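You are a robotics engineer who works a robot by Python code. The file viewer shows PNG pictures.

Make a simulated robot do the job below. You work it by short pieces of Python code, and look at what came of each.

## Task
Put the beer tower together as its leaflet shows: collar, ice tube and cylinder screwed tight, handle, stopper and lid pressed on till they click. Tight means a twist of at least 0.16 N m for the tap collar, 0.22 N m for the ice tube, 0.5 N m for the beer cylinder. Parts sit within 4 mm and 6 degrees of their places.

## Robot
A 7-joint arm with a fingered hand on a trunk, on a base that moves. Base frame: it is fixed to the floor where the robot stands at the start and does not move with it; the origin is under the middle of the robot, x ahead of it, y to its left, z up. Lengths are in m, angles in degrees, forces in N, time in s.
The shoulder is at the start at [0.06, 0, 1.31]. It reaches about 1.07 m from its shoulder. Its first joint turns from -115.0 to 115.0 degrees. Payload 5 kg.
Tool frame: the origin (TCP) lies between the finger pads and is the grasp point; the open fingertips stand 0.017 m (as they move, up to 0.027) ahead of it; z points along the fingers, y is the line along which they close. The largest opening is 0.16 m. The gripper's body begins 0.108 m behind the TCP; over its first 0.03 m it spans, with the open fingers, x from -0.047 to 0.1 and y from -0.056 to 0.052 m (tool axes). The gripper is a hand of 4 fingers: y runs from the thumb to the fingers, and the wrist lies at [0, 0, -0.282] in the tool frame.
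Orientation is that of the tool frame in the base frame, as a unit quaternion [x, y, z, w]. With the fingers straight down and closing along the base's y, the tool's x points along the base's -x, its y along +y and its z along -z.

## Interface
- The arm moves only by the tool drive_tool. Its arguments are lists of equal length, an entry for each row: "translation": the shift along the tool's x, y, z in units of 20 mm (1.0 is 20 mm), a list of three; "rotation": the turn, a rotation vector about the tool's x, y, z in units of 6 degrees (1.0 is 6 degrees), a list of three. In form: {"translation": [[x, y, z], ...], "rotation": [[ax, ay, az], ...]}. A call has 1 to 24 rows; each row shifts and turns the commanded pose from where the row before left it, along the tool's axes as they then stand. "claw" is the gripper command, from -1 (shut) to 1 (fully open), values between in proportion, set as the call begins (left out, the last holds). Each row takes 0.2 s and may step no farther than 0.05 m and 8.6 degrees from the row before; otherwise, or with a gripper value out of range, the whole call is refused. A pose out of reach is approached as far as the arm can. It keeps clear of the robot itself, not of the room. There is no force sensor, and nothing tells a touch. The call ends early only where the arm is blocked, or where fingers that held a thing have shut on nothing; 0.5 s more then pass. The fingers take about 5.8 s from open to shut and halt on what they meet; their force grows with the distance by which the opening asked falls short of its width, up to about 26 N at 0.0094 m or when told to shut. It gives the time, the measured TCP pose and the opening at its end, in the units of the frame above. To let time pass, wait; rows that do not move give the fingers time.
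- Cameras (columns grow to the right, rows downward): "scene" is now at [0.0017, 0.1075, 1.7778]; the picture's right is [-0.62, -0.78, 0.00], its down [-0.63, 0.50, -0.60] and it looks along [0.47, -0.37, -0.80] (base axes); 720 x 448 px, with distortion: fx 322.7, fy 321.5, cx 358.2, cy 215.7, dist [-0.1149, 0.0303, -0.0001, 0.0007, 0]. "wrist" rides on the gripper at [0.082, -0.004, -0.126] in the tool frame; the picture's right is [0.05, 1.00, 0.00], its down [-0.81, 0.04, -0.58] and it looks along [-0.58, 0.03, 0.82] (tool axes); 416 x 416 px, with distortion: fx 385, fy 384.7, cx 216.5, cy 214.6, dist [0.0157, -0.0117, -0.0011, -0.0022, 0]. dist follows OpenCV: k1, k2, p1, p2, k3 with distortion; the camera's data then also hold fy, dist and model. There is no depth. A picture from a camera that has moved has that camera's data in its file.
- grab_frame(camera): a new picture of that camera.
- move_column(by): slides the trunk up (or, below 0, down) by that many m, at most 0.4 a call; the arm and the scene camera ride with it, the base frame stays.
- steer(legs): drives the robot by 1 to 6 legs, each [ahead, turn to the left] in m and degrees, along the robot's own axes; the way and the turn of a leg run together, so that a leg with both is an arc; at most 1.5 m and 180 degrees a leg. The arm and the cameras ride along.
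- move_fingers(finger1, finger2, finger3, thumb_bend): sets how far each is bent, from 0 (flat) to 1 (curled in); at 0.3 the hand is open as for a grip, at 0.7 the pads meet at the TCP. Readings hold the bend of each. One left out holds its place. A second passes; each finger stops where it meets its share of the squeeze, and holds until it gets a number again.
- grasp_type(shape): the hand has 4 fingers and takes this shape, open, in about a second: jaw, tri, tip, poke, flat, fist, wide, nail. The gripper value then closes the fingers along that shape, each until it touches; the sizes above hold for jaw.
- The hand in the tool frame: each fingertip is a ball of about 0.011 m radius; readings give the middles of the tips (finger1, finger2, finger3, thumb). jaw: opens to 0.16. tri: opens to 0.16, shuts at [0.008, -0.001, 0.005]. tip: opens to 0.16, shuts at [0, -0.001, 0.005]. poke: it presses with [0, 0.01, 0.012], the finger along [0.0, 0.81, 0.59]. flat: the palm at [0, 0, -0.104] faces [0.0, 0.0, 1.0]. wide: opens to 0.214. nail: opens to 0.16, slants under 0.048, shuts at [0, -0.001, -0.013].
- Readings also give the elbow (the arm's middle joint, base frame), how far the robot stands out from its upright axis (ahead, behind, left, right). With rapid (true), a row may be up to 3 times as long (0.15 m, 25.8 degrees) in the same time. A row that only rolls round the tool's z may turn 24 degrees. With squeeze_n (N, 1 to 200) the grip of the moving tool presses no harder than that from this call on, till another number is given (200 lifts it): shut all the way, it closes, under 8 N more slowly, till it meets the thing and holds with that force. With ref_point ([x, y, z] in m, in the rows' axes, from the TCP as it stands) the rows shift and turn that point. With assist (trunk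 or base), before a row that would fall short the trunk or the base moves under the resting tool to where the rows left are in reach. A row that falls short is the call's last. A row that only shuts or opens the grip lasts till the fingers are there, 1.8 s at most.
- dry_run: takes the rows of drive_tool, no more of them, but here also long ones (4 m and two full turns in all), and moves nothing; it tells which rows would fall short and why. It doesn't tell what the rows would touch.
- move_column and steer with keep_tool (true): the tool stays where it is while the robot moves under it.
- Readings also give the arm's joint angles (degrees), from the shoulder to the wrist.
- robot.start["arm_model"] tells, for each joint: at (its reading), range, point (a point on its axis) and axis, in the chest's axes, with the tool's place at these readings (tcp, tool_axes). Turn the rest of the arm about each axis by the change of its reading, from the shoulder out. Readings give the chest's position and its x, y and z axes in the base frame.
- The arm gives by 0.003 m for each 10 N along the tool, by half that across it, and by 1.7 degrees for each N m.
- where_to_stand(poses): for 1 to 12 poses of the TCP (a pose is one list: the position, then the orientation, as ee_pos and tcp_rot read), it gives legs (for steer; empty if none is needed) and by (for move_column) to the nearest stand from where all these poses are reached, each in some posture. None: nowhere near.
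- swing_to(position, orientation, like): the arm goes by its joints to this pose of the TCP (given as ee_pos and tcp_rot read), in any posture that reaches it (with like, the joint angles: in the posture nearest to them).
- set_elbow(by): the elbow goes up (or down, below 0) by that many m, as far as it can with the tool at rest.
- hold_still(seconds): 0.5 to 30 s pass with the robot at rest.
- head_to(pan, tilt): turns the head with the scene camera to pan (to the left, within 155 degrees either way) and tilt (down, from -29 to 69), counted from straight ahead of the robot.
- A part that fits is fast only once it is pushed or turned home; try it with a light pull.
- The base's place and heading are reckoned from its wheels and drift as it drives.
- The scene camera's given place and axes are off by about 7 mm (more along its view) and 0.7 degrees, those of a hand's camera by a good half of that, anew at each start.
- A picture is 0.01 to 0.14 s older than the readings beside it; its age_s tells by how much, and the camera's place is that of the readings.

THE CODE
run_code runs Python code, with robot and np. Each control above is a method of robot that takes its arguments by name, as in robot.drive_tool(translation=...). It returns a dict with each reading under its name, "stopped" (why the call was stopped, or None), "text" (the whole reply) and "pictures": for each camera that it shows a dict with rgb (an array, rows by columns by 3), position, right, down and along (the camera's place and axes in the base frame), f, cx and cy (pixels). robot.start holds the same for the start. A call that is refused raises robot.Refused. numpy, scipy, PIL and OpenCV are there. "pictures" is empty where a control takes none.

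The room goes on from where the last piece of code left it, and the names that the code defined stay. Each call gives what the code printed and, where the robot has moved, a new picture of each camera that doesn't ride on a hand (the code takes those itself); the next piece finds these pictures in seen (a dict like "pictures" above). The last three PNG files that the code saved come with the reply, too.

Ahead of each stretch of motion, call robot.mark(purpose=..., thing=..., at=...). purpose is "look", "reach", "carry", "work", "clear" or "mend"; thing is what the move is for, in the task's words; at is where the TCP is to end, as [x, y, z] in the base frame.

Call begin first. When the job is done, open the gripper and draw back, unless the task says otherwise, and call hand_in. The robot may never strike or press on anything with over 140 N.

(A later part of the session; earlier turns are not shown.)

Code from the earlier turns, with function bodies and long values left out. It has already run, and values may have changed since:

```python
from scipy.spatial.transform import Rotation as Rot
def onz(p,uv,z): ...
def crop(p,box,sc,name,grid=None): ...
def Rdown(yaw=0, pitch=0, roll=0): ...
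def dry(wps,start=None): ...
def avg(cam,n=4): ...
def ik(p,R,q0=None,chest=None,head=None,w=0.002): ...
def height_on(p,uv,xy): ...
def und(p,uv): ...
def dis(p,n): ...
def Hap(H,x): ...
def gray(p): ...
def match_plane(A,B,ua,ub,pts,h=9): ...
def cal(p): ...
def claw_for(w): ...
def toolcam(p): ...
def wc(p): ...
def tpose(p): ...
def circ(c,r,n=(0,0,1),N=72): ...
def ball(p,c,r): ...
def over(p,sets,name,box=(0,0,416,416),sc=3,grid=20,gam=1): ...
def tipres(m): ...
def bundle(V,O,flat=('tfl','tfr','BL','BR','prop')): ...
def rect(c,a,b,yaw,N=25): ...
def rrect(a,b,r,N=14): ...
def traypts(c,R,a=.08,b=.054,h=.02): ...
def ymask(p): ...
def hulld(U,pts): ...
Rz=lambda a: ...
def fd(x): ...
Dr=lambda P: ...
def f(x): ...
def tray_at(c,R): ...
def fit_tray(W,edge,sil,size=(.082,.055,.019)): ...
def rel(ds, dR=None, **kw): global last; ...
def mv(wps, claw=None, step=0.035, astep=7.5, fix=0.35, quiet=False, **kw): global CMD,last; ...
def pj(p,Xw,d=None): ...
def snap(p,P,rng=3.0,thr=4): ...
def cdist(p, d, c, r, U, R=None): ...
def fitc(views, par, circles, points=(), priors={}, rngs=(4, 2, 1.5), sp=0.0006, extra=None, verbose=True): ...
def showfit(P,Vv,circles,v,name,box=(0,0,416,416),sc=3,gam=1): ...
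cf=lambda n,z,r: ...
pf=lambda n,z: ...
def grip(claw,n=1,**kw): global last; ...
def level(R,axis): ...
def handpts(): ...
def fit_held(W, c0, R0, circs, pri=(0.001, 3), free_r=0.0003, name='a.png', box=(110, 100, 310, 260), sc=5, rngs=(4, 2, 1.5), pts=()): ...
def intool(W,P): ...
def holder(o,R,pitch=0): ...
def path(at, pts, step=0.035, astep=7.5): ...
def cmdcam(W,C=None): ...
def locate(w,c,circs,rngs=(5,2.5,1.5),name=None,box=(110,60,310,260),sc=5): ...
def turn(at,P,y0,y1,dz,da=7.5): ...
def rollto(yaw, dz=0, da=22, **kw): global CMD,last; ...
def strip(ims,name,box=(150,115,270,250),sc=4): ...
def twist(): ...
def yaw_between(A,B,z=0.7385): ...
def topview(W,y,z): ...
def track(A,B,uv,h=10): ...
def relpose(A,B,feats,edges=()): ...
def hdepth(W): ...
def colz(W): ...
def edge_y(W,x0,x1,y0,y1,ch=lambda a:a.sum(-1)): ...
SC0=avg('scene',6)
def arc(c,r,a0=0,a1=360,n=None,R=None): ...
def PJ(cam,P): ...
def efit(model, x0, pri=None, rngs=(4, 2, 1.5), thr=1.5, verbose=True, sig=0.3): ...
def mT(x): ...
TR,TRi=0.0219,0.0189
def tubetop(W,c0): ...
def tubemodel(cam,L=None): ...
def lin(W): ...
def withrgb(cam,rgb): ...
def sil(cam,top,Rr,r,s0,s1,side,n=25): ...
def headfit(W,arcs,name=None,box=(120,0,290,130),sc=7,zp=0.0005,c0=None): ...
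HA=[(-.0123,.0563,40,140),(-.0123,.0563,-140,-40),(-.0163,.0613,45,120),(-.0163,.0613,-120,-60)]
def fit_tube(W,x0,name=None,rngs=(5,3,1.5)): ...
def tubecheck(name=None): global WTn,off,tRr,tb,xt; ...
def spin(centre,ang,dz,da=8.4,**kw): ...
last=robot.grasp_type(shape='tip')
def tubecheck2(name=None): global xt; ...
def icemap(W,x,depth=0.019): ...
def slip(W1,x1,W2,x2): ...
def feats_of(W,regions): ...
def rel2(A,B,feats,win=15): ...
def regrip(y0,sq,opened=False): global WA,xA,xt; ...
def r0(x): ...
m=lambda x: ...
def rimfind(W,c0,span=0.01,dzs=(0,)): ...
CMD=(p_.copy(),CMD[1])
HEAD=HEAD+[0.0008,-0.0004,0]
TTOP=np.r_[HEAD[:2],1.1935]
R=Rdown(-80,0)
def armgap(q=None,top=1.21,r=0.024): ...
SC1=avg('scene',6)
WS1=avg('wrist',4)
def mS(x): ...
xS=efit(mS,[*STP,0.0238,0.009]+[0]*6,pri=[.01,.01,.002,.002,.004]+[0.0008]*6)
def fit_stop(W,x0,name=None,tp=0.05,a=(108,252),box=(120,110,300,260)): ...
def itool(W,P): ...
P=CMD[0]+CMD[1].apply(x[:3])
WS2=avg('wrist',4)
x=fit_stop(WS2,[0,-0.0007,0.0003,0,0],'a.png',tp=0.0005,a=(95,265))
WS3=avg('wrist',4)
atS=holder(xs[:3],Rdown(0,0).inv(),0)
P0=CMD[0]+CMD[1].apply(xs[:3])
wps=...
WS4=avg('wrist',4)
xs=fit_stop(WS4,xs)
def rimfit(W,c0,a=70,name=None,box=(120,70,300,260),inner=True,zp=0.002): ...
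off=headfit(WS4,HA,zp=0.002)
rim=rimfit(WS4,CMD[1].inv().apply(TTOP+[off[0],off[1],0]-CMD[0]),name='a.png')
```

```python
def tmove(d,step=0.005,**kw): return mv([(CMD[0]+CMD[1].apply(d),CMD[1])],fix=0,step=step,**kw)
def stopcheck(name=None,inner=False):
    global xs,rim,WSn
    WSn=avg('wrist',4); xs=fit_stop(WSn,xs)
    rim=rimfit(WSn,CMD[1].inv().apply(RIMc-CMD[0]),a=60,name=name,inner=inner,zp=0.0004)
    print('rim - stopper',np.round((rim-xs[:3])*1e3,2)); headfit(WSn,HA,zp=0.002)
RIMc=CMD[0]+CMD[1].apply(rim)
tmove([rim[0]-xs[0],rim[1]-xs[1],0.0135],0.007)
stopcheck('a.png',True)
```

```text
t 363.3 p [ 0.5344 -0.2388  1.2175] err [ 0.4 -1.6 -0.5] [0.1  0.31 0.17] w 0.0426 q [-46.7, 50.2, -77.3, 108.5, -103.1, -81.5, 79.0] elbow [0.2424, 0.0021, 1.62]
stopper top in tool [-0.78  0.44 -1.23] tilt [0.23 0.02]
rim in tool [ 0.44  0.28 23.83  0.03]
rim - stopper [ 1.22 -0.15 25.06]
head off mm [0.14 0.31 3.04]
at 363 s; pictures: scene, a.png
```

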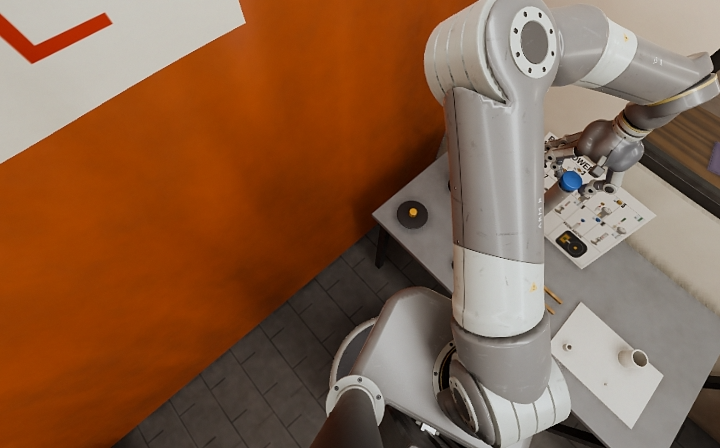

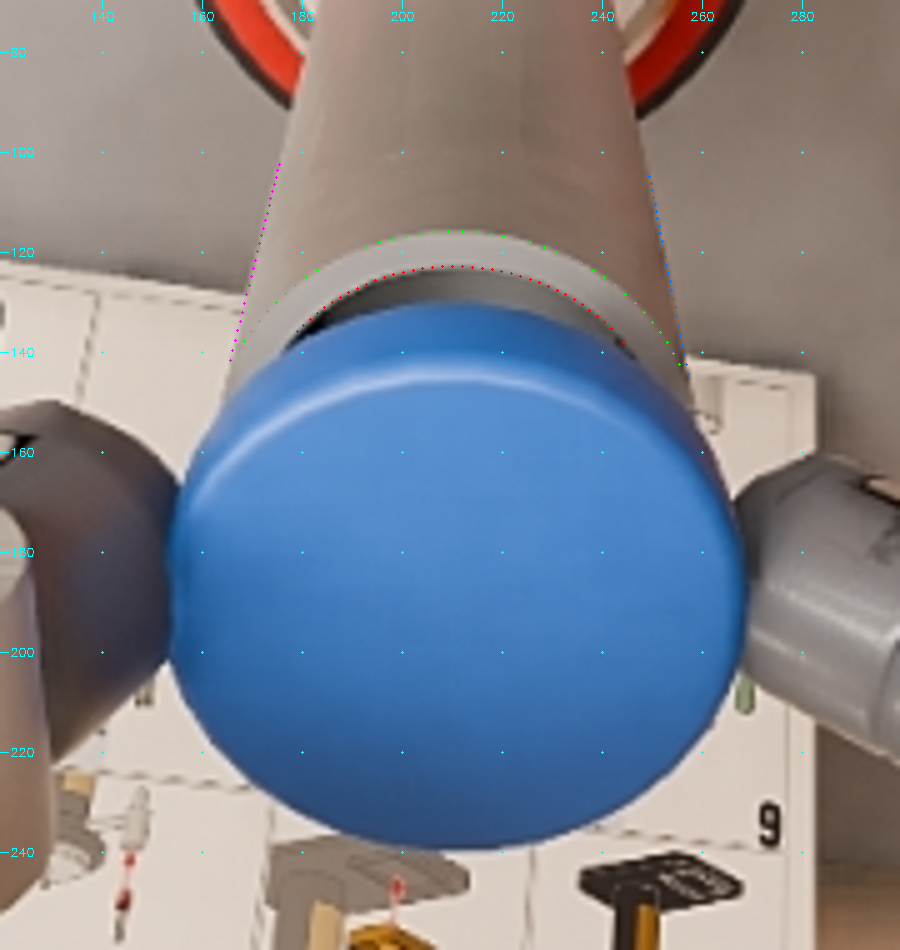

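```python
RIMc=CMD[0]+CMD[1].apply(rim)
d=0.8*(rim-xs[:3]); d[2]=0
mv([(CMD[0]+CMD[1].apply(d+[0,0,0.0008]),CMD[1]),(CMD[0]+CMD[1].apply(d+[0,0,0.0085]),CMD[1])],fix=0,step=0.003)
stopcheck('a.png')
```

```text
t 364.4 p [ 0.5328 -0.2377  1.2104] err [-0.2 -0.5  0.9] [ 0.07 -0.03  0.05] w 0.0428 q [-46.6, 50.7, -76.9, 109.0, -102.8, -80.6, 78.3] elbow [0.2454, -0.0006, 1.6188]
stopper top in tool [ 0.14  0.55 -1.63] tilt [ 1.01 -5.65]
rim in tool [-1.19  0.12 11.7   1.16]
rim - stopper [-1.33 -0.44 13.33]
head off mm [0.39 0.02 1.51]
at 364 s; pictures: scene, a.png
```

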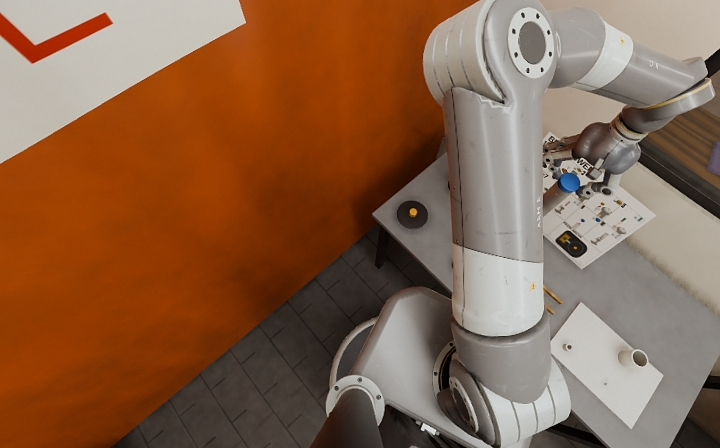

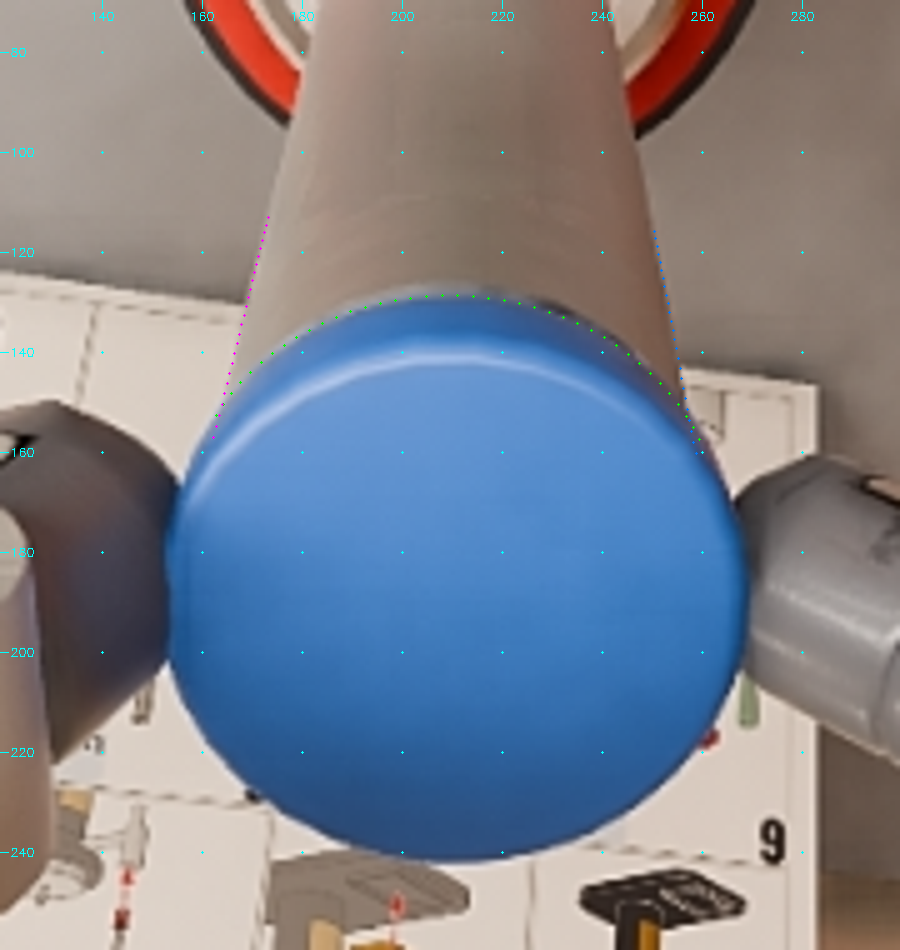

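```python
WS5=avg('wrist',6); S5=avg('scene',6)
xs5=fit_stop(WS5,xs,'a.png',tp=0.2)
cam=lin(toolcam(WS5))
def m(x):
    Rr=Rot.from_rotvec([x[3],x[4],0])
    return [(cam,sil(cam,x[:3],Rr,TR,0.012,0.19,-1,60)),(cam,sil(cam,x[:3],Rr,TR,0.012,0.19,1,60)),(cam,arc(x[:3]+Rr.apply([0,0,0.204]),TR,-75,75,R=Rr,n=40))]
print(efit(m,[-0.0008,0.0002,0.0165,0,0],pri=[.01,.01,.0001,.003,.003]))
for z in (0.0153,0.0165,0.018): print(z,[ (x,round(PJ(cam,[x+TR,0,z])[0,1],1)) for x in (-0.003,-0.002,-0.001,0)])
strip([WS4,WS5],'b.png',(140,100,280,250),5)
crop(S5,(540,155,600,215),14,'c.png',10)
```

```text
stopper top in tool [ 0.13  0.54 -1.62] tilt [ 0.92 -5.64]
x [-0.00107, 0.00011, 0.01648, 0.00211, -0.00191] 
 sd [0.00012, 4e-05, 0.0001, 0.00036, 0.00083] med|r| 0.14 n 148
[-0.0011  0.0001  0.0165  0.0021 -0.0019]
0.0153 [(-0.003, np.float64(132.0)), (-0.002, np.float64(129.7)), (-0.001, np.float64(127.4)), (0, np.float64(125.0))]
0.0165 [(-0.003, np.float64(130.8)), (-0.002, np.float64(128.5)), (-0.001, np.float64(126.2)), (0, np.float64(123.8))]
0.018 [(-0.003, np.float64(129.3)), (-0.002, np.float64(127.0)), (-0.001, np.float64(124.7)), (0, np.float64(122.4))]
at 364 s; pictures: a.png, b.png, c.png
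```

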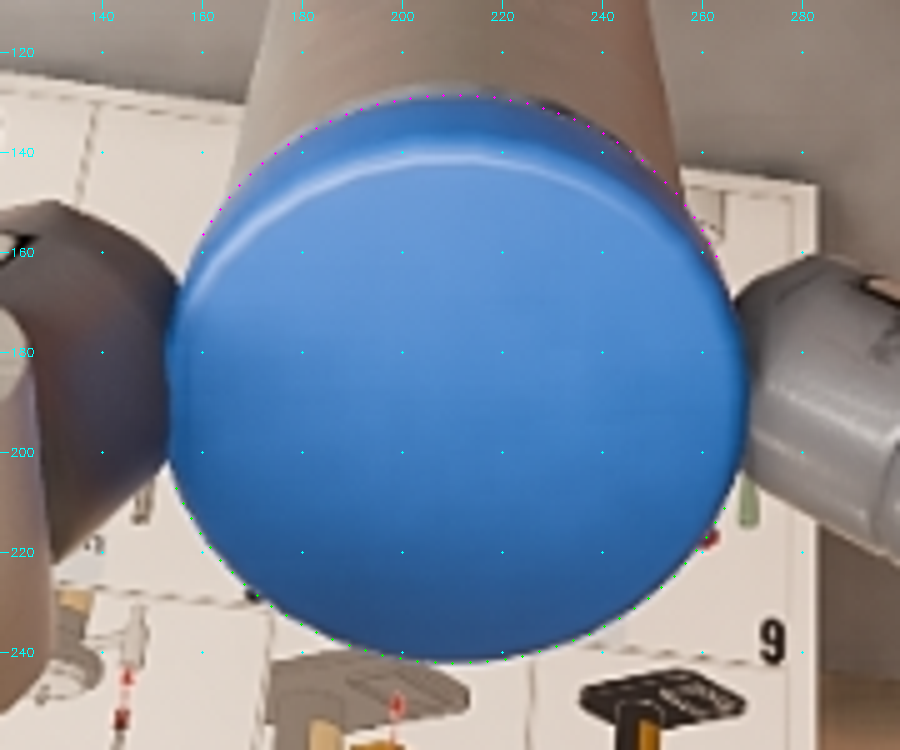

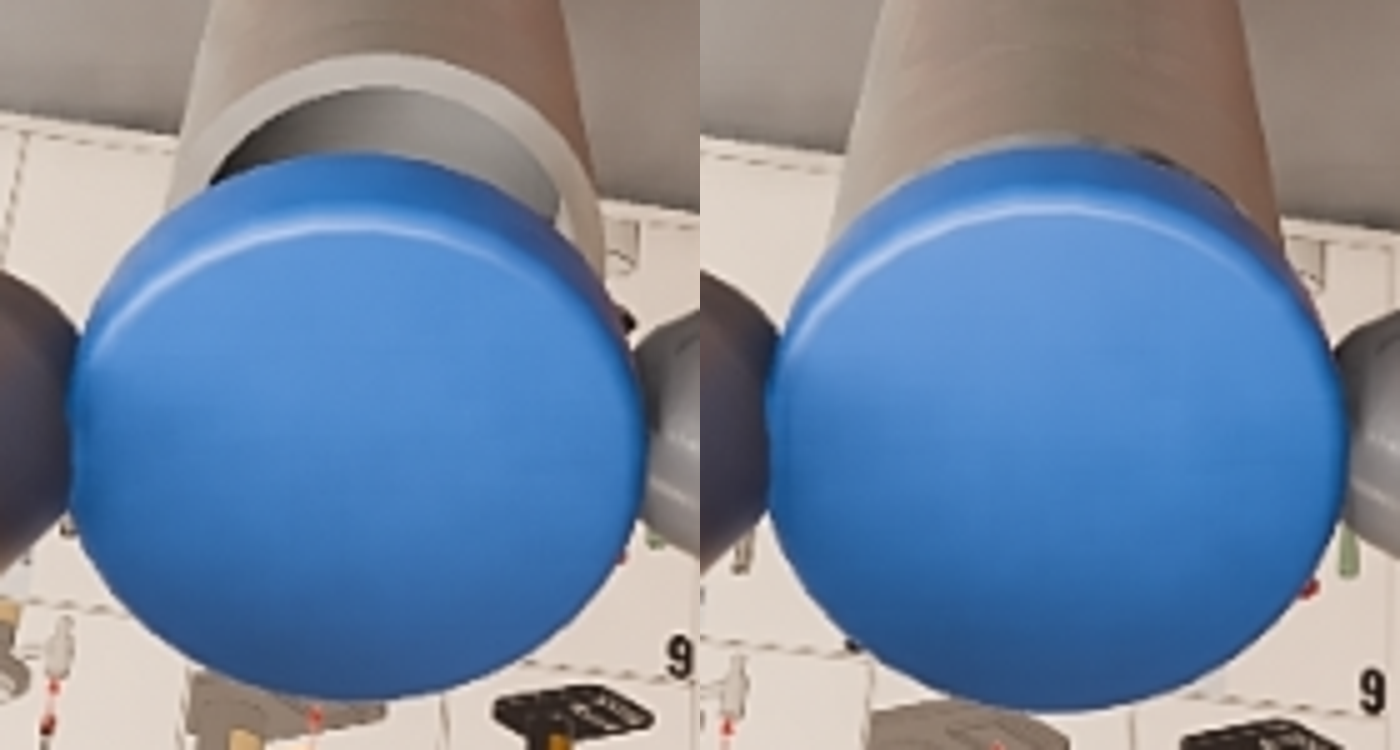

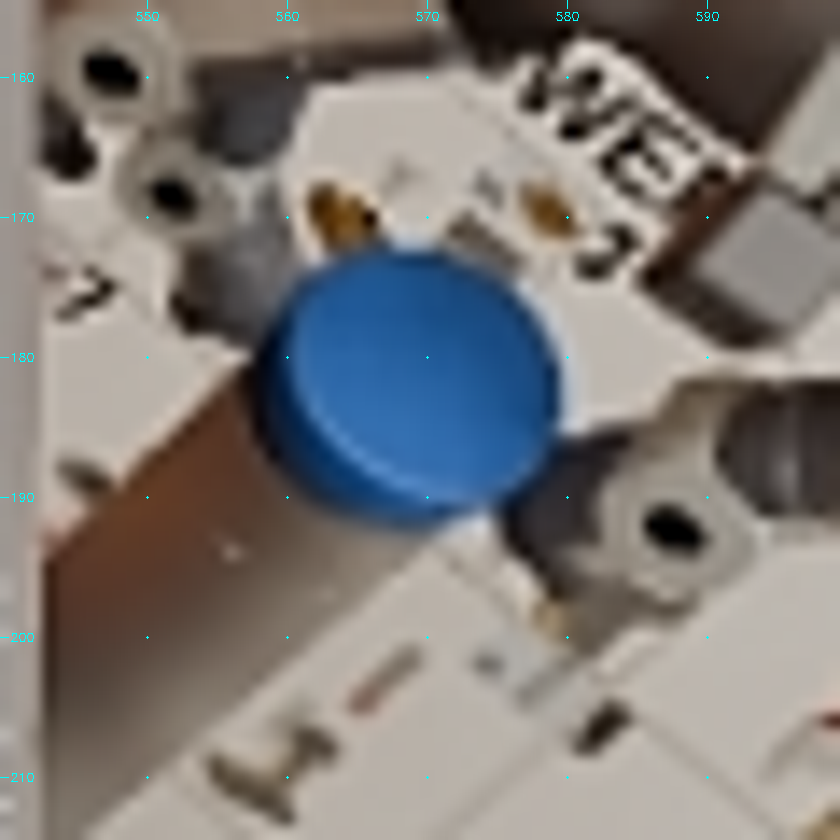

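```python
def tubeaxis(W,z):
    cam=lin(toolcam(W))
    def m(x):
        Rr=Rot.from_rotvec([x[3],x[4],0])
        return [(cam,sil(cam,x[:3],Rr,TR,0.015,0.19,-1,60)),(cam,sil(cam,x[:3],Rr,TR,0.015,0.19,1,60)),(cam,arc(x[:3]+Rr.apply([0,0,0.204]),TR,-75,75,R=Rr,n=40))]
    x=efit(m,[-0.0005,0.0002,z,0.002,-0.002],pri=[.01,.01,.0001,.003,.002],verbose=False); print('tube axis',np.round(x[:3]*1e3,2)); return x
mv([(CMD[0]+CMD[1].apply([-0.001,-0.0002,-0.0005]),CMD[1]),(CMD[0]+CMD[1].apply([-0.001,-0.0002,0.002]),CMD[1])],fix=0,step=0.0015)
WS6=avg('wrist',4); xs=fit_stop(WS6,xs5,tp=0.2); tubeaxis(WS6,0.015); headfit(WS6,HA,zp=0.002)
FS=feats_of(WS5,[((165,10,255,50),0.9625,10),((20,100,150,135),0.74,3),((270,130,300,160),0.73,2),((150,245,300,330),0.88,10)])
rel2(WS5,WS6,FS)
strip([WS5,WS6],'b.png',(100,0,320,300),3)
```

```text
t 365.3 p [ 0.5336 -0.2372  1.2069] err [-0.4  0.4 -0.6] [0.19 0.07 0.05] w 0.0428 q [-46.3, 50.9, -76.4, 108.9, -102.6, -80.4, 78.1] elbow [0.2453, 0.0004, 1.6162]
stopper top in tool [-0.2   0.6  -1.52] tilt [ 1.36 -1.05]
tube axis [ 0.19 -0.   14.96]
head off mm [ 0.72 -0.28  3.25]
hand moved: rot deg [-0.068  0.107  0.014] +- 0.01 mm [ 1.24  0.22 -4.52] n 24 res 0.059
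at 365 s; pictures: scene, b.png
```

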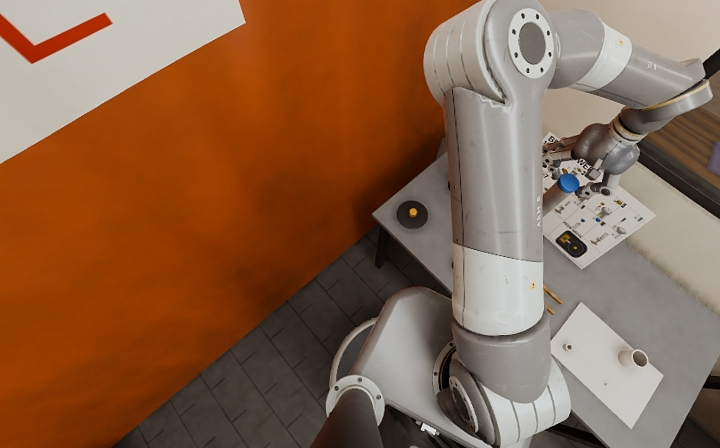

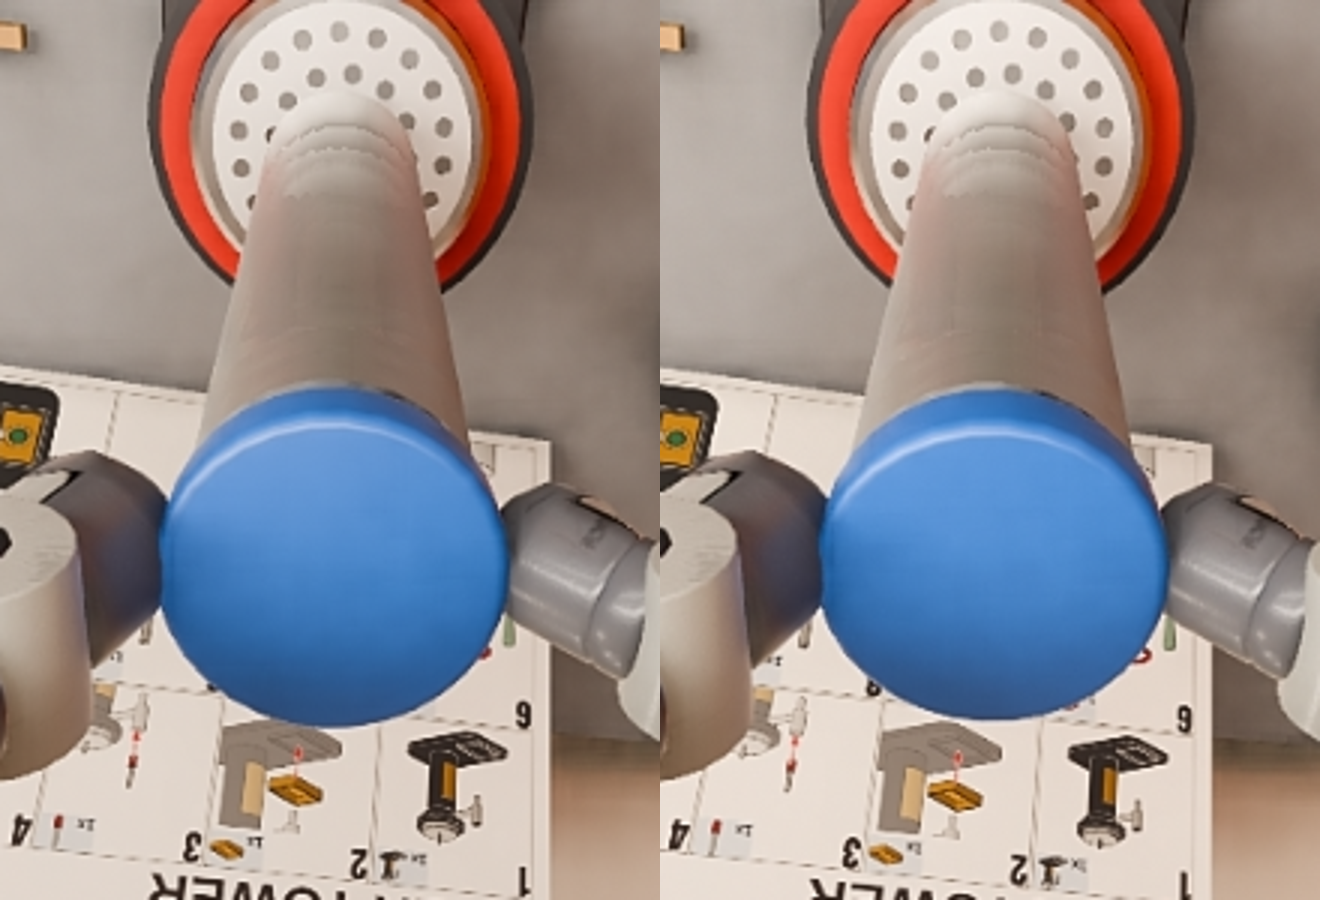

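```python
robot.mark(purpose="work",thing="stopper",at=[float(v) for v in CMD[0]-[0,0,0.0055]])
Z6=CMD[0].copy()
mv([(Z6-[0,0,0.0095],CMD[1])],fix=0,step=0.002,claw=-1,squeeze_n=25)
WS7=avg('wrist',4); xs=fit_stop(WS7,xs,tp=0.2); tubeaxis(WS7,0.009); headfit(WS7,HA,zp=0.002)
FS=feats_of(WS6,[((165,10,255,50),0.9625,10),((20,100,150,135),0.74,3),((270,130,300,160),0.73,2),((150,245,300,330),0.88,10),((60,5,120,40),0.74,3)])
rel2(WS6,WS7,FS)
strip([WS6,WS7],'b.png',(100,0,320,300),3)
```

```text
t 366.4 p [ 0.5329 -0.2378  1.2025] err [-1.1 -0.2  4.5] [ 0.3  -0.05  0.17] w 0.0423 q [-46.0, 51.3, -76.0, 109.2, -102.2, -79.9, 77.4] elbow [0.2463, 0.0001, 1.6148]
stopper top in tool [-0.4   0.37 -2.34] tilt [ 0.32 -0.37]
tube axis [-0.55  0.27  8.99]
head off mm [ 0.74 -0.65 -2.19]
hand moved: rot deg [ 0.08  -0.136  0.058] +- 0.011 mm [-0.5  -0.03 -5.03] n 26 res 0.081
at 366 s; pictures: scene, b.png
```

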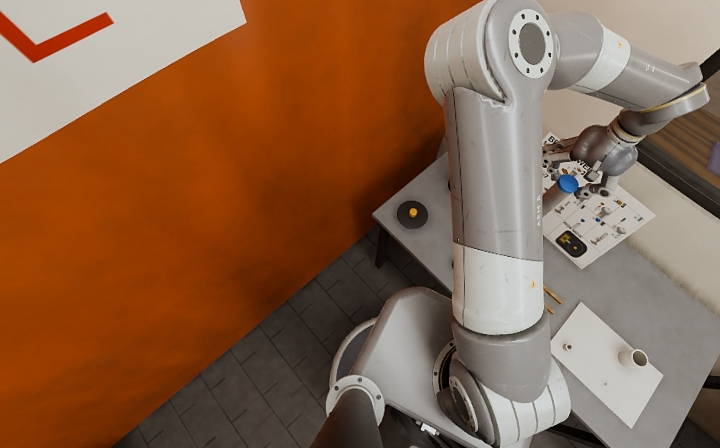

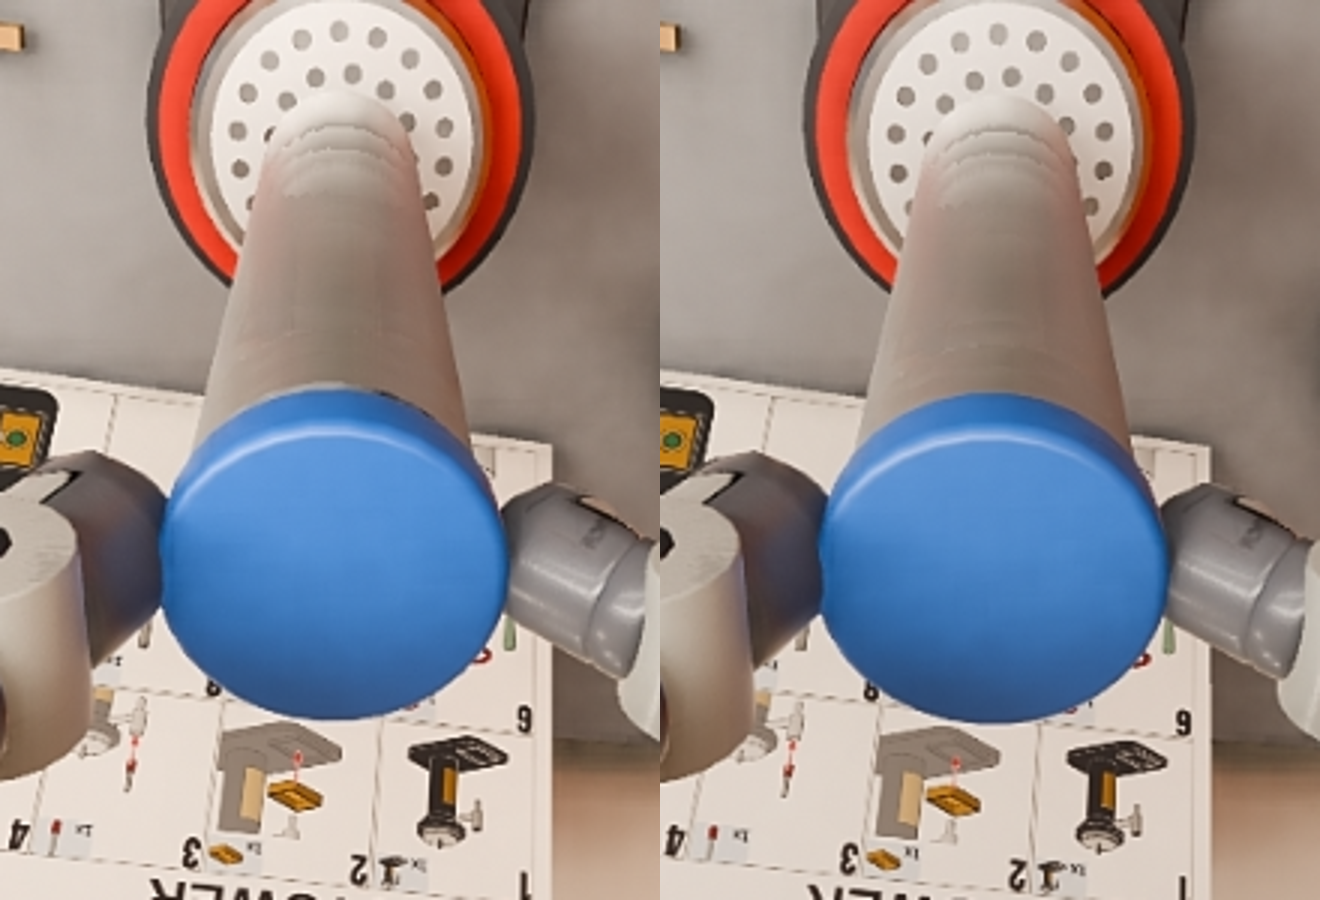

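```python
mv([(Z6-[0,0,0.0125],CMD[1])],fix=0,step=0.0016)
WS8=avg('wrist',4); xs=fit_stop(WS8,xs,tp=0.2); tubeaxis(WS8,0.008); headfit(WS8,HA,zp=0.002)
rel2(WS7,WS8,FS)
print(last['fingertips'])
strip([WS7,WS8],'b.png',(100,0,320,300),3)
```

```text
t 367.0 p [ 0.5328 -0.238   1.202 ] err [-1.2 -0.4  7. ] [ 0.29 -0.16  0.17] w 0.0425 q [-46.0, 51.3, -75.9, 109.2, -102.1, -79.7, 77.2] elbow [0.2492, -0.0017, 1.616]
stopper top in tool [-0.4   0.57 -2.88] tilt [ 0.37 -0.13]
tube axis [-0.6   0.5   7.99]
head off mm [ 0.33 -0.45 -4.6 ]
hand moved: rot deg [-0.039 -0.098  0.026] +- 0.008 mm [ 0.04 -0.06 -0.87] n 26 res 0.046
[[0.0297, 0.095, 0.0042], [0.0005, 0.0313, 0.006], [-0.0303, 0.1028, 0.0025], [0.0004, -0.0331, 0.003]]
at 367 s; pictures: scene, b.png
```

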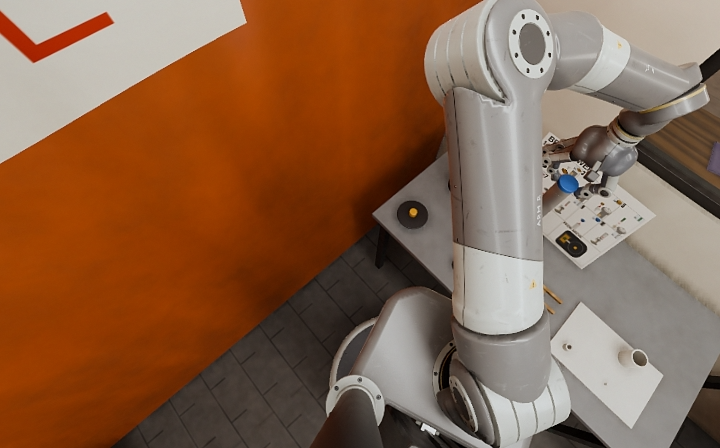

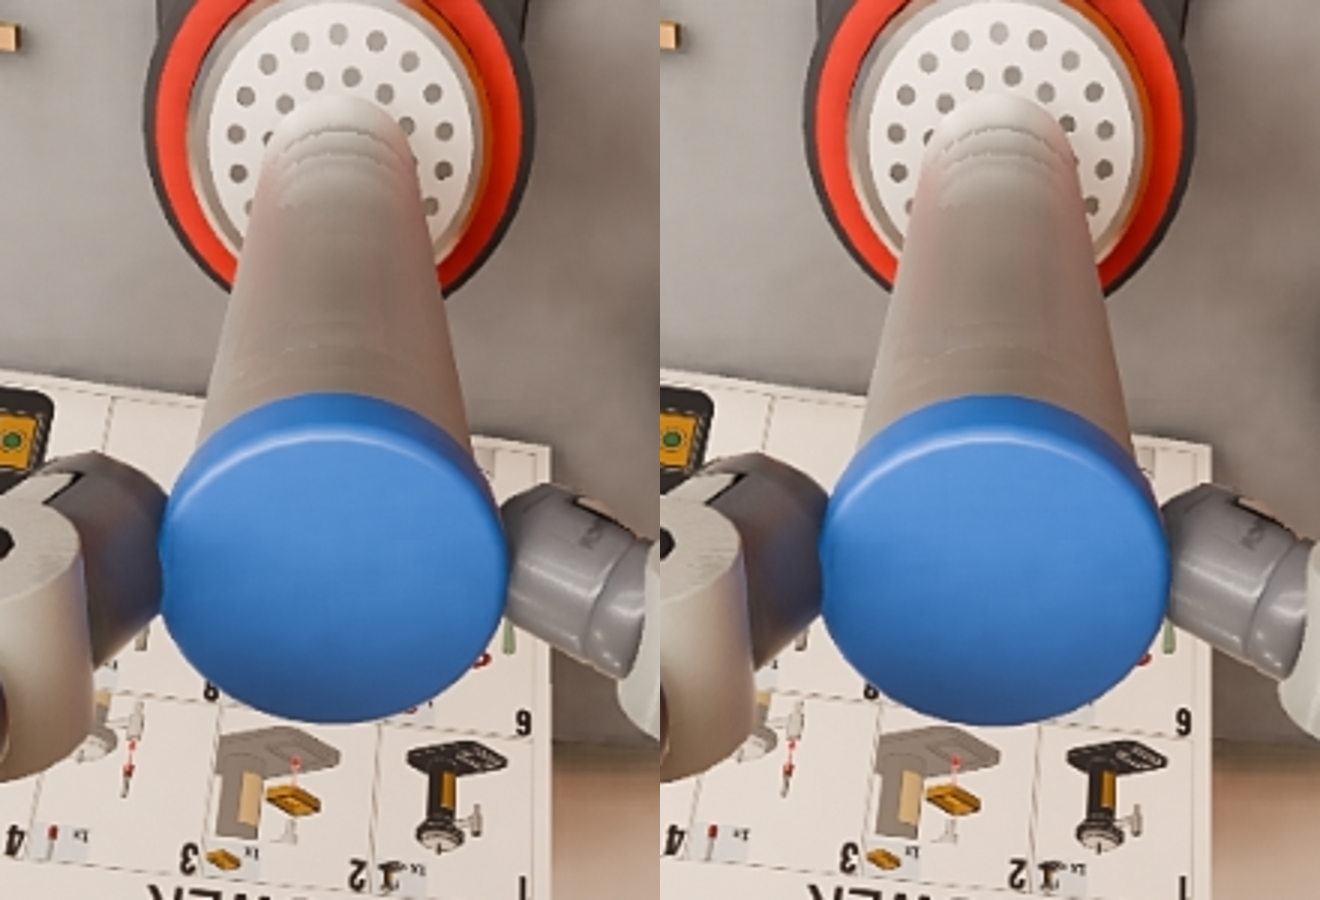

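```python
mv([(Z6-[0,0,0.0016],CMD[1])],fix=0,step=0.003)
WS9=avg('wrist',4); xs=fit_stop(WS9,xs,tp=0.2); tubeaxis(WS9,0.009); headfit(WS9,HA,zp=0.002)
rel2(WS8,WS9,FS); rel2(WS6,WS9,FS)
strip([WS6,WS8,WS9],'b.png',(130,90,290,260),3)
```

```text
t 368.0 p [ 0.5329 -0.2374  1.205 ] err [-1.1  0.2 -0.9] [0.31 0.06 0.28] w 0.0424 q [-46.3, 51.0, -76.2, 109.3, -102.5, -80.0, 77.7] elbow [0.2456, -0.0002, 1.6156]
stopper top in tool [-0.47  0.14 -1.47] tilt [ 0.42 -0.72]
tube axis [-0.84  0.02  8.99]
head off mm [ 1.67 -0.9   4.84]
hand moved: rot deg [ 0.068  0.27  -0.067] +- 0.009 mm [-0.22  0.19  2.12] n 26 res 0.042
hand moved: rot deg [0.129 0.044 0.019] +- 0.01 mm [-0.67  0.02 -3.85] n 26 res 0.067
at 368 s; pictures: scene, b.png
```

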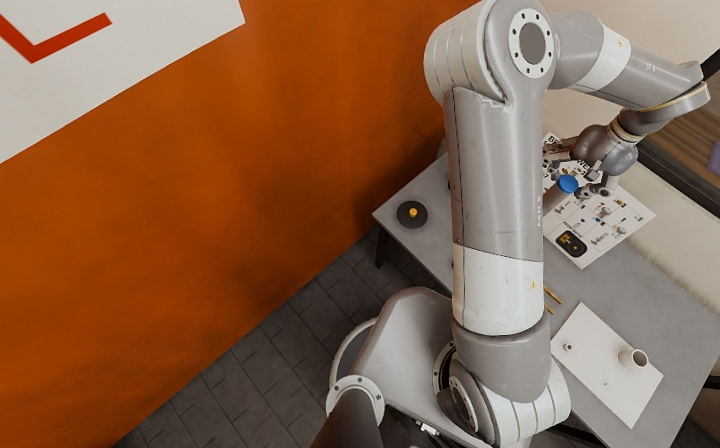

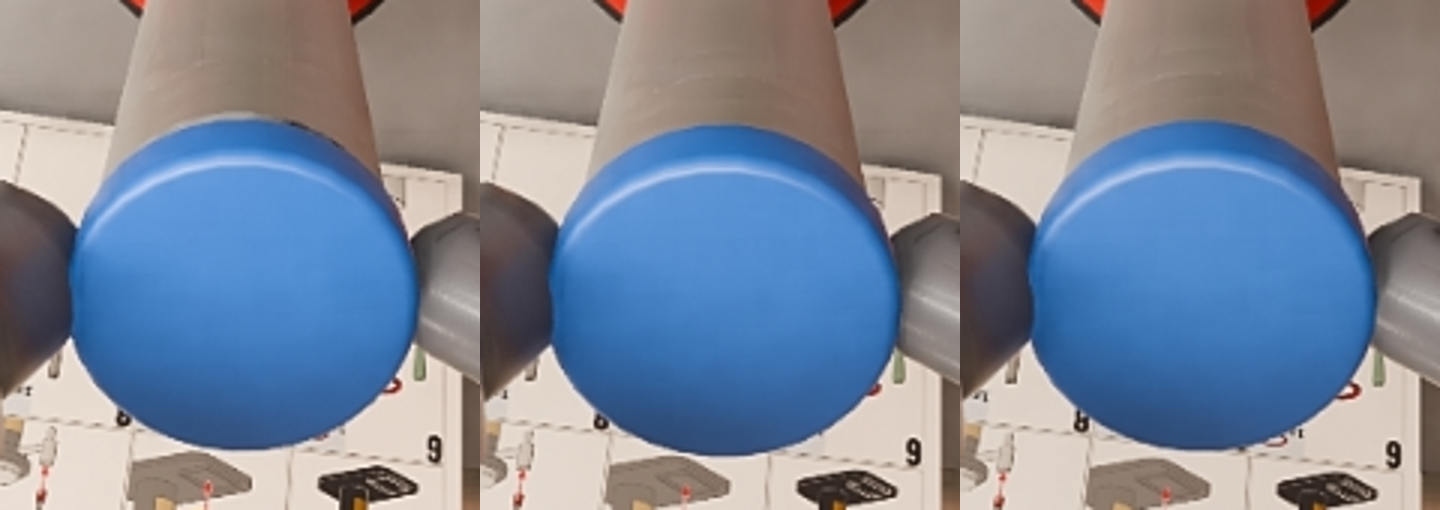

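```python
mv([(Z6-[0,0,0.0004],CMD[1])],fix=0,step=0.003)
WS10=avg('wrist',6); xs=fit_stop(WS10,xs,tp=0.2); headfit(WS10,HA,zp=0.002)
rel2(WS9,WS10,FS); rel2(WS6,WS10,FS)
strip([WS6,WS9,WS10],'b.png',(130,90,290,260),3)
```

```text
t 368.4 p [ 0.5329 -0.2373  1.2053] err [-1.1  0.3 -1.8] [0.31 0.06 0.28] w 0.0423 q [-46.3, 51.0, -76.2, 109.3, -102.5, -80.1, 77.8] elbow [0.2488, 0.0001, 1.6159]
stopper top in tool [-0.53  0.02 -1.14] tilt [ 0.47 -0.83]
head off mm [ 1.82 -0.97  5.8 ]
hand moved: rot deg [-0.002  0.057 -0.001] +- 0.008 mm [0.09 0.09 0.53] n 26 res 0.019
hand moved: rot deg [0.123 0.104 0.02 ] +- 0.01 mm [-0.55  0.12 -3.32] n 26 res 0.093
at 368 s; pictures: scene, b.png
```

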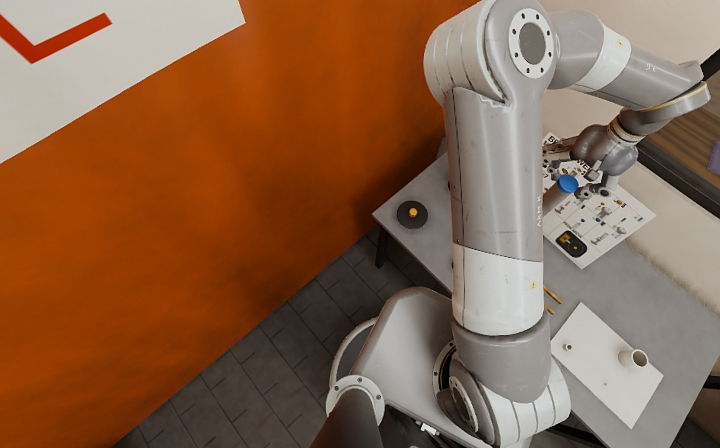

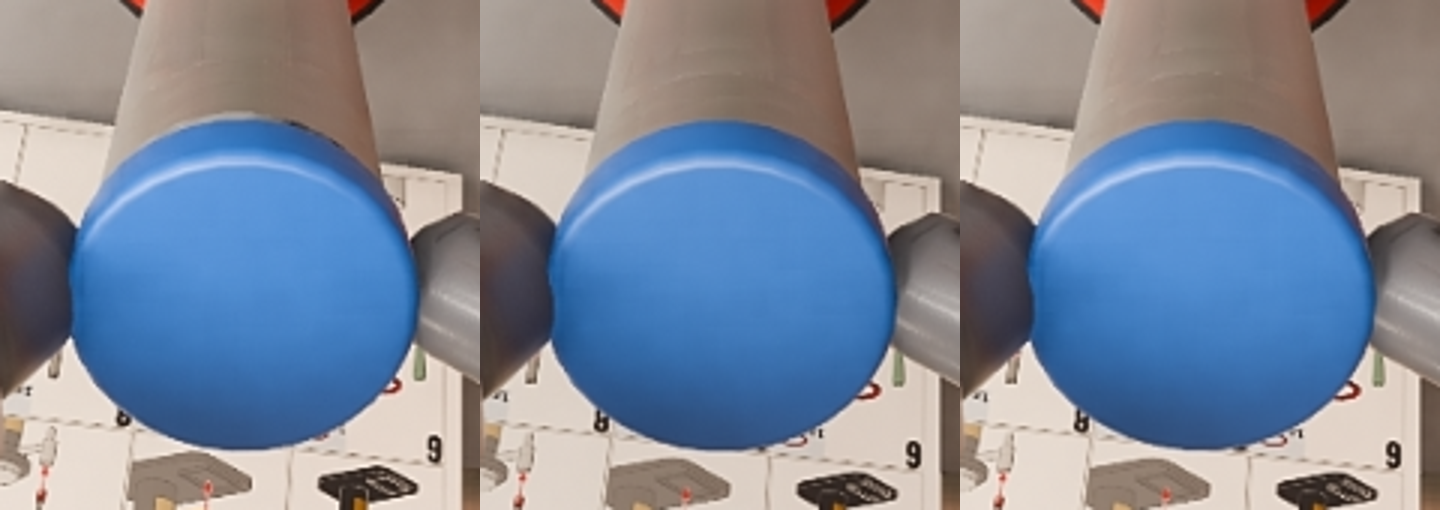

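```python
robot.mark(purpose="clear",thing="stopper",at=[float(v) for v in Z6+[0,0,0.04]])
mv([(Z6-[0,0,0.0036],CMD[1])],fix=0,claw=claw_for(0.07))
if last['gripper_width']<0.053: grip(claw_for(0.07),1)
mv([(Z6+[0,0,0.04],CMD[1])],fix=0,step=0.02,claw=1)
WS11=avg('wrist',4); headfit(WS11,HA,zp=0.002)
c0,c1=cal(SC0),cal(SC1)
print(onz(c0,(468,176),0.73), onz(c0,(415,205.7),0.74))
def mC(x):
    out=[]
    for cam in (c0,c1):
        out.append((cam,arc([x[0],x[1],x[2]],x[3])))
        out.append((cam,arc([x[0],x[1],0.724],x[4],105,265)))
        out.append((cam,arc([x[0],x[1],x[5]],x[4],-75,85)))
    return out
xC=efit(mC,[0.71,-0.02,1.0,0.05,0.055,0.745],pri=[.02,.02,.03,.01,.01,.01],rngs=(3,2,1.5))
over(c0,[p for cam,p in mC(xC) if cam is c0],'a.png',(430,100,530,200),9)
over(c1,[p for cam,p in mC(xC) if cam is c1],'b.png',(425,110,525,210),9)
crop(WS11,(0,0,416,416),2,'c.png',40)
```

```text
t 369.1 p [ 0.5344 -0.2385  1.2035] err [ 0.4 -0.9 -0.4] [ 0.3  -0.05  0.28] w 0.0463 q [-46.2, 51.0, -76.1, 109.1, -102.4, -80.0, 77.7] elbow [0.2495, -0.0009, 1.6134]
t 369.9 None w 0.0693 [[0.0298, 0.1234, -0.0137], [0.0001, 0.0454, 0.0058], [-0.0302, 0.1242, -0.0146], [0.0, -0.0465, 0.0034]] [0.5337, -0.2383, 1.2026]
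t 371.0 p [ 0.5342 -0.2381  1.2463] err [ 0.2 -0.5 -1.2] [-0.04 -0.02  0.17] w 0.1588 q [-47.9, 48.4, -79.9, 107.0, -104.5, -84.7, 81.7] elbow [0.2333, -0.0024, 1.6312]
head off mm [-0.43 -0.37  3.78]
[ 0.7098 -0.0182  0.73  ] [0.4816 0.0845 0.74  ]
x [0.70662, -0.01295, 1.00597, 0.05301, 0.05452, 0.75161] 
 sd [0.00081, 0.00015, 0.00088, 0.00015, 0.00064, 0.00199] med|r| 0.33 n 265
at 371 s; pictures: scene, a.png, b.png, c.png
```

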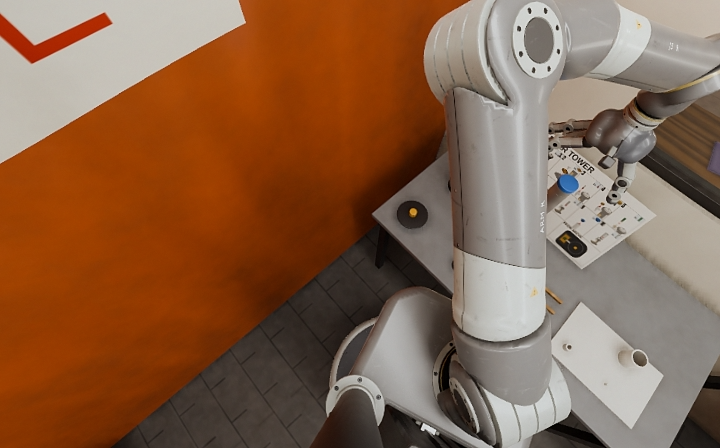

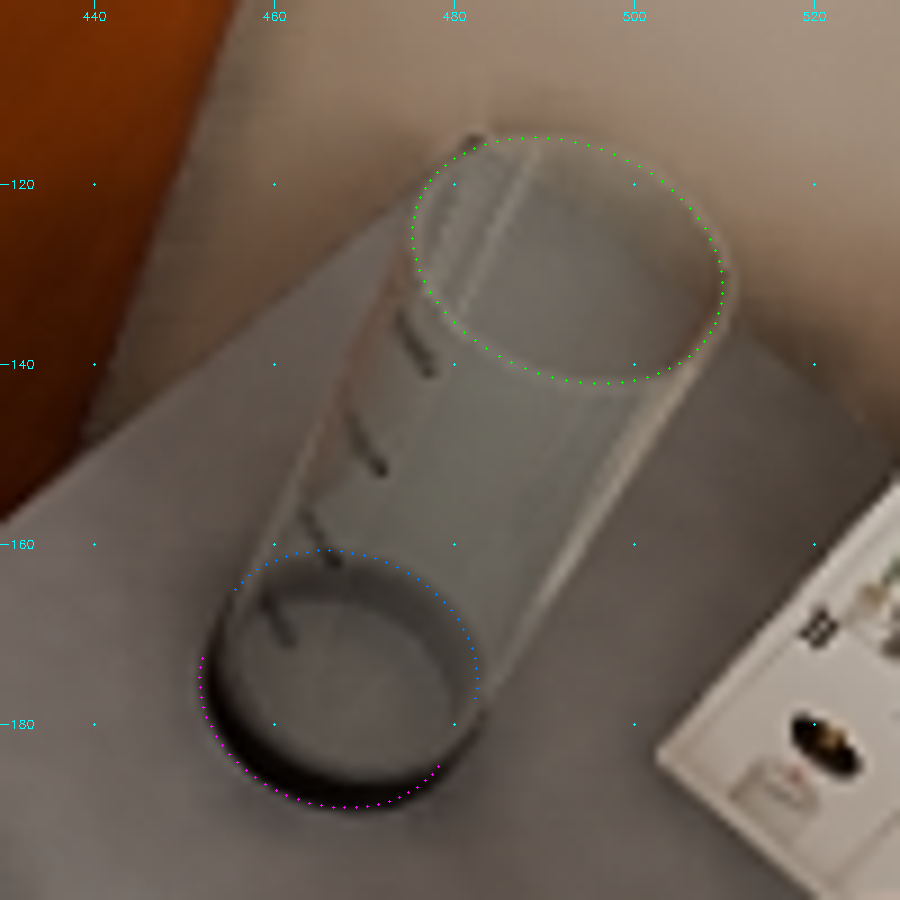

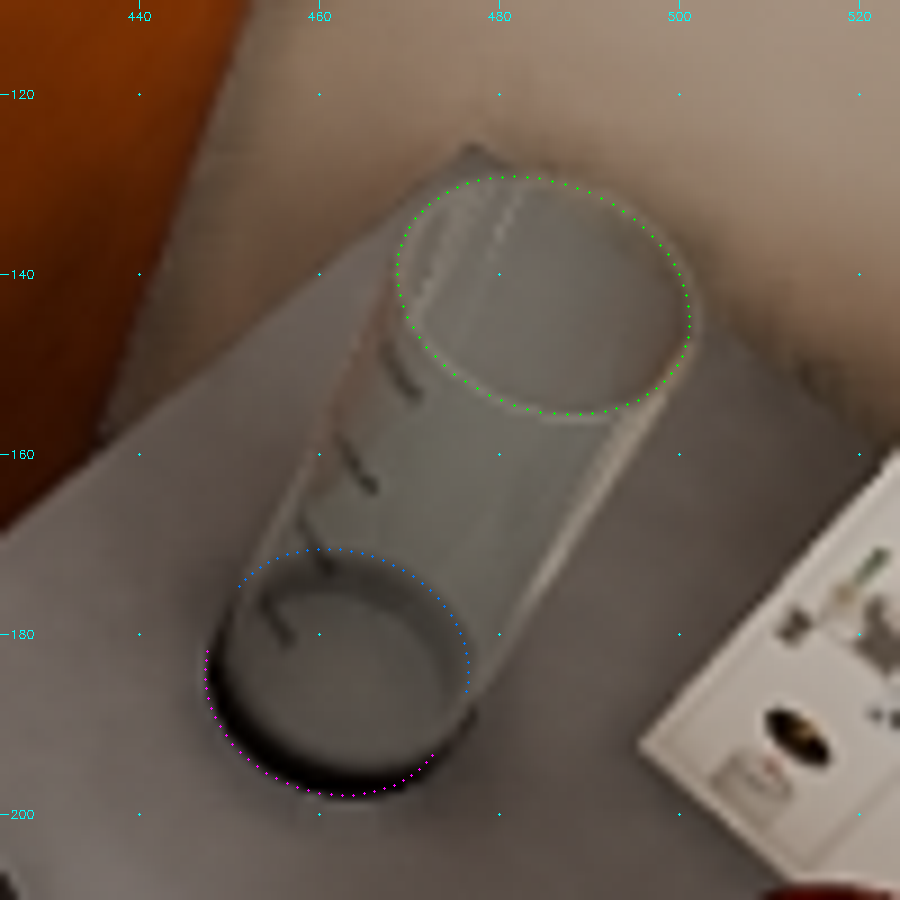

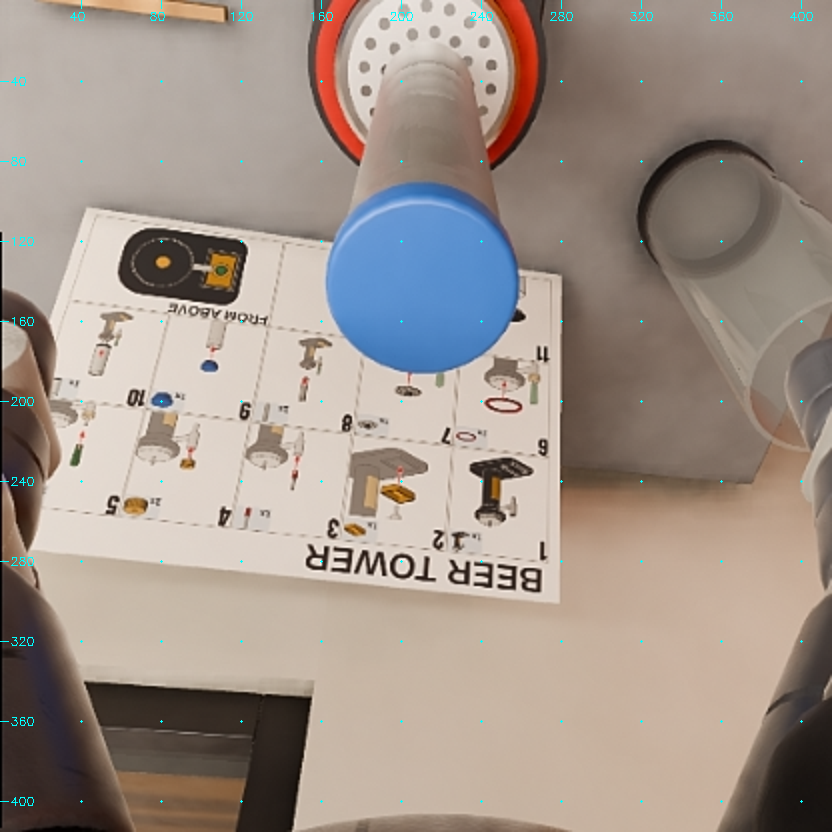

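```python
CY=np.array([0.707,-0.014,1.005])
for y0,y1 in ((60,200),(0,0)):
  for z in (1.47,1.50,1.53):
    print(y0,y1,z)
    dry([(np.r_[CY[:2],1.08],Rdown(y0,0)),(np.r_[CY[:2],0.975],Rdown(y0,0)),(np.array([0.62,-0.06,1.28]),Rdown((y0+y1)/2,0)),(np.array([0.55,-0.12,z]),Rdown(y1,0)),(np.r_[HEAD[:2],z],Rdown(y1,0)),(np.r_[HEAD[:2],1.21],Rdown(y1,0))])
q=np.array(last['joint angles'])
for p,y in [(np.r_[CY[:2],1.08],60),(np.r_[CY[:2],0.975],60),([0.66,-0.04,1.15],90),([0.62,-0.06,1.28],130),([0.58,-0.09,1.40],160),([0.55,-0.12,1.47],200),(np.r_[HEAD[:2],1.47],200),(np.r_[HEAD[:2],1.50],200)]:
    r=ik(np.array(p),Rdown(y,0),q); q=r[0]; print(np.round(p,3),np.round(q),round(r[1],4),np.round(r[2][3],3),round(armgap(q)[0],3))
```

```text
60 200 1.47
every row is in reach
fingertips at the last pose, as now bent (base frame): [[0.605, -0.344, 1.226], [0.565, -0.322, 1.205], [0.549, -0.364, 1.225], [0.504, -0.154, 1.206]]
60 200 1.5
every row is in reach
fingertips at the last pose, as now bent (base frame): [[0.605, -0.344, 1.226], [0.565, -0.322, 1.205], [0.549, -0.364, 1.225], [0.504, -0.154, 1.206]]
60 200 1.53
every row is in reach
fingertips at the last pose, as now bent (base frame): [[0.605, -0.344, 1.226], [0.565, -0.322, 1.205], [0.549, -0.364, 1.225], [0.504, -0.154, 1.206]]
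0 0 1.47
every row is in reach
fingertips at the last pose, as now bent (base frame): [[0.504, -0.114, 1.226], [0.534, -0.148, 1.205], [0.564, -0.114, 1.225], [0.534, -0.327, 1.206]]
0 0 1.5
every row is in reach
fingertips at the last pose, as now bent (base frame): [[0.504, -0.114, 1.226], [0.534, -0.148, 1.205], [0.564, -0.114, 1.225], [0.534, -0.327, 1.206]]
0 0 1.53
every row is in reach
fingertips at the last pose, as now bent (base frame): [[0.504, -0.114, 1.226], [0.534, -0.148, 1.205], [0.564, -0.114, 1.225], [0.534, -0.327, 1.206]]
[ 0.707 -0.014  1.08 ] [-37.  74. -58.  62. -96. -85.  45.] 0.0001 [0.328 0.014 1.468] 0.272
[ 0.707 -0.014  0.975] [-35.  83. -56.  58. -94. -77.  42.] 0.0 [0.341 0.011 1.404] 0.246
[ 0.66 -0.04  1.15] [-44.  64. -62.  77. -99. -85.   9.] 0.0001 [0.285 0.029 1.535] 0.26
[ 0.62 -0.06  1.28] [ -48.   49.  -66.   82. -107.  -92.  -26.] 0.0001 [0.235 0.006 1.621] 0.331
[ 0.58 -0.09  1.4 ] [ -51.   36.  -69.   82. -115. -102.  -49.] 0.0 [ 0.188 -0.039  1.686] 0.423
[ 0.55 -0.12  1.47] [ -51.   26.  -66.   80. -122. -108.  -83.] 0.0001 [ 0.158 -0.086  1.723] 0.481
[ 0.534 -0.238  1.47 ] [ -44.   22.  -70.   85. -126. -105.  -96.] 0.0 [ 0.157 -0.122  1.735] 0.472
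[ 0.534 -0.238  1.5  ] [ -43.   21.  -69.   81. -124. -111.  -92.] 0.0 [ 0.158 -0.127  1.736] 0.502
at 371 s; pictures: scene
```

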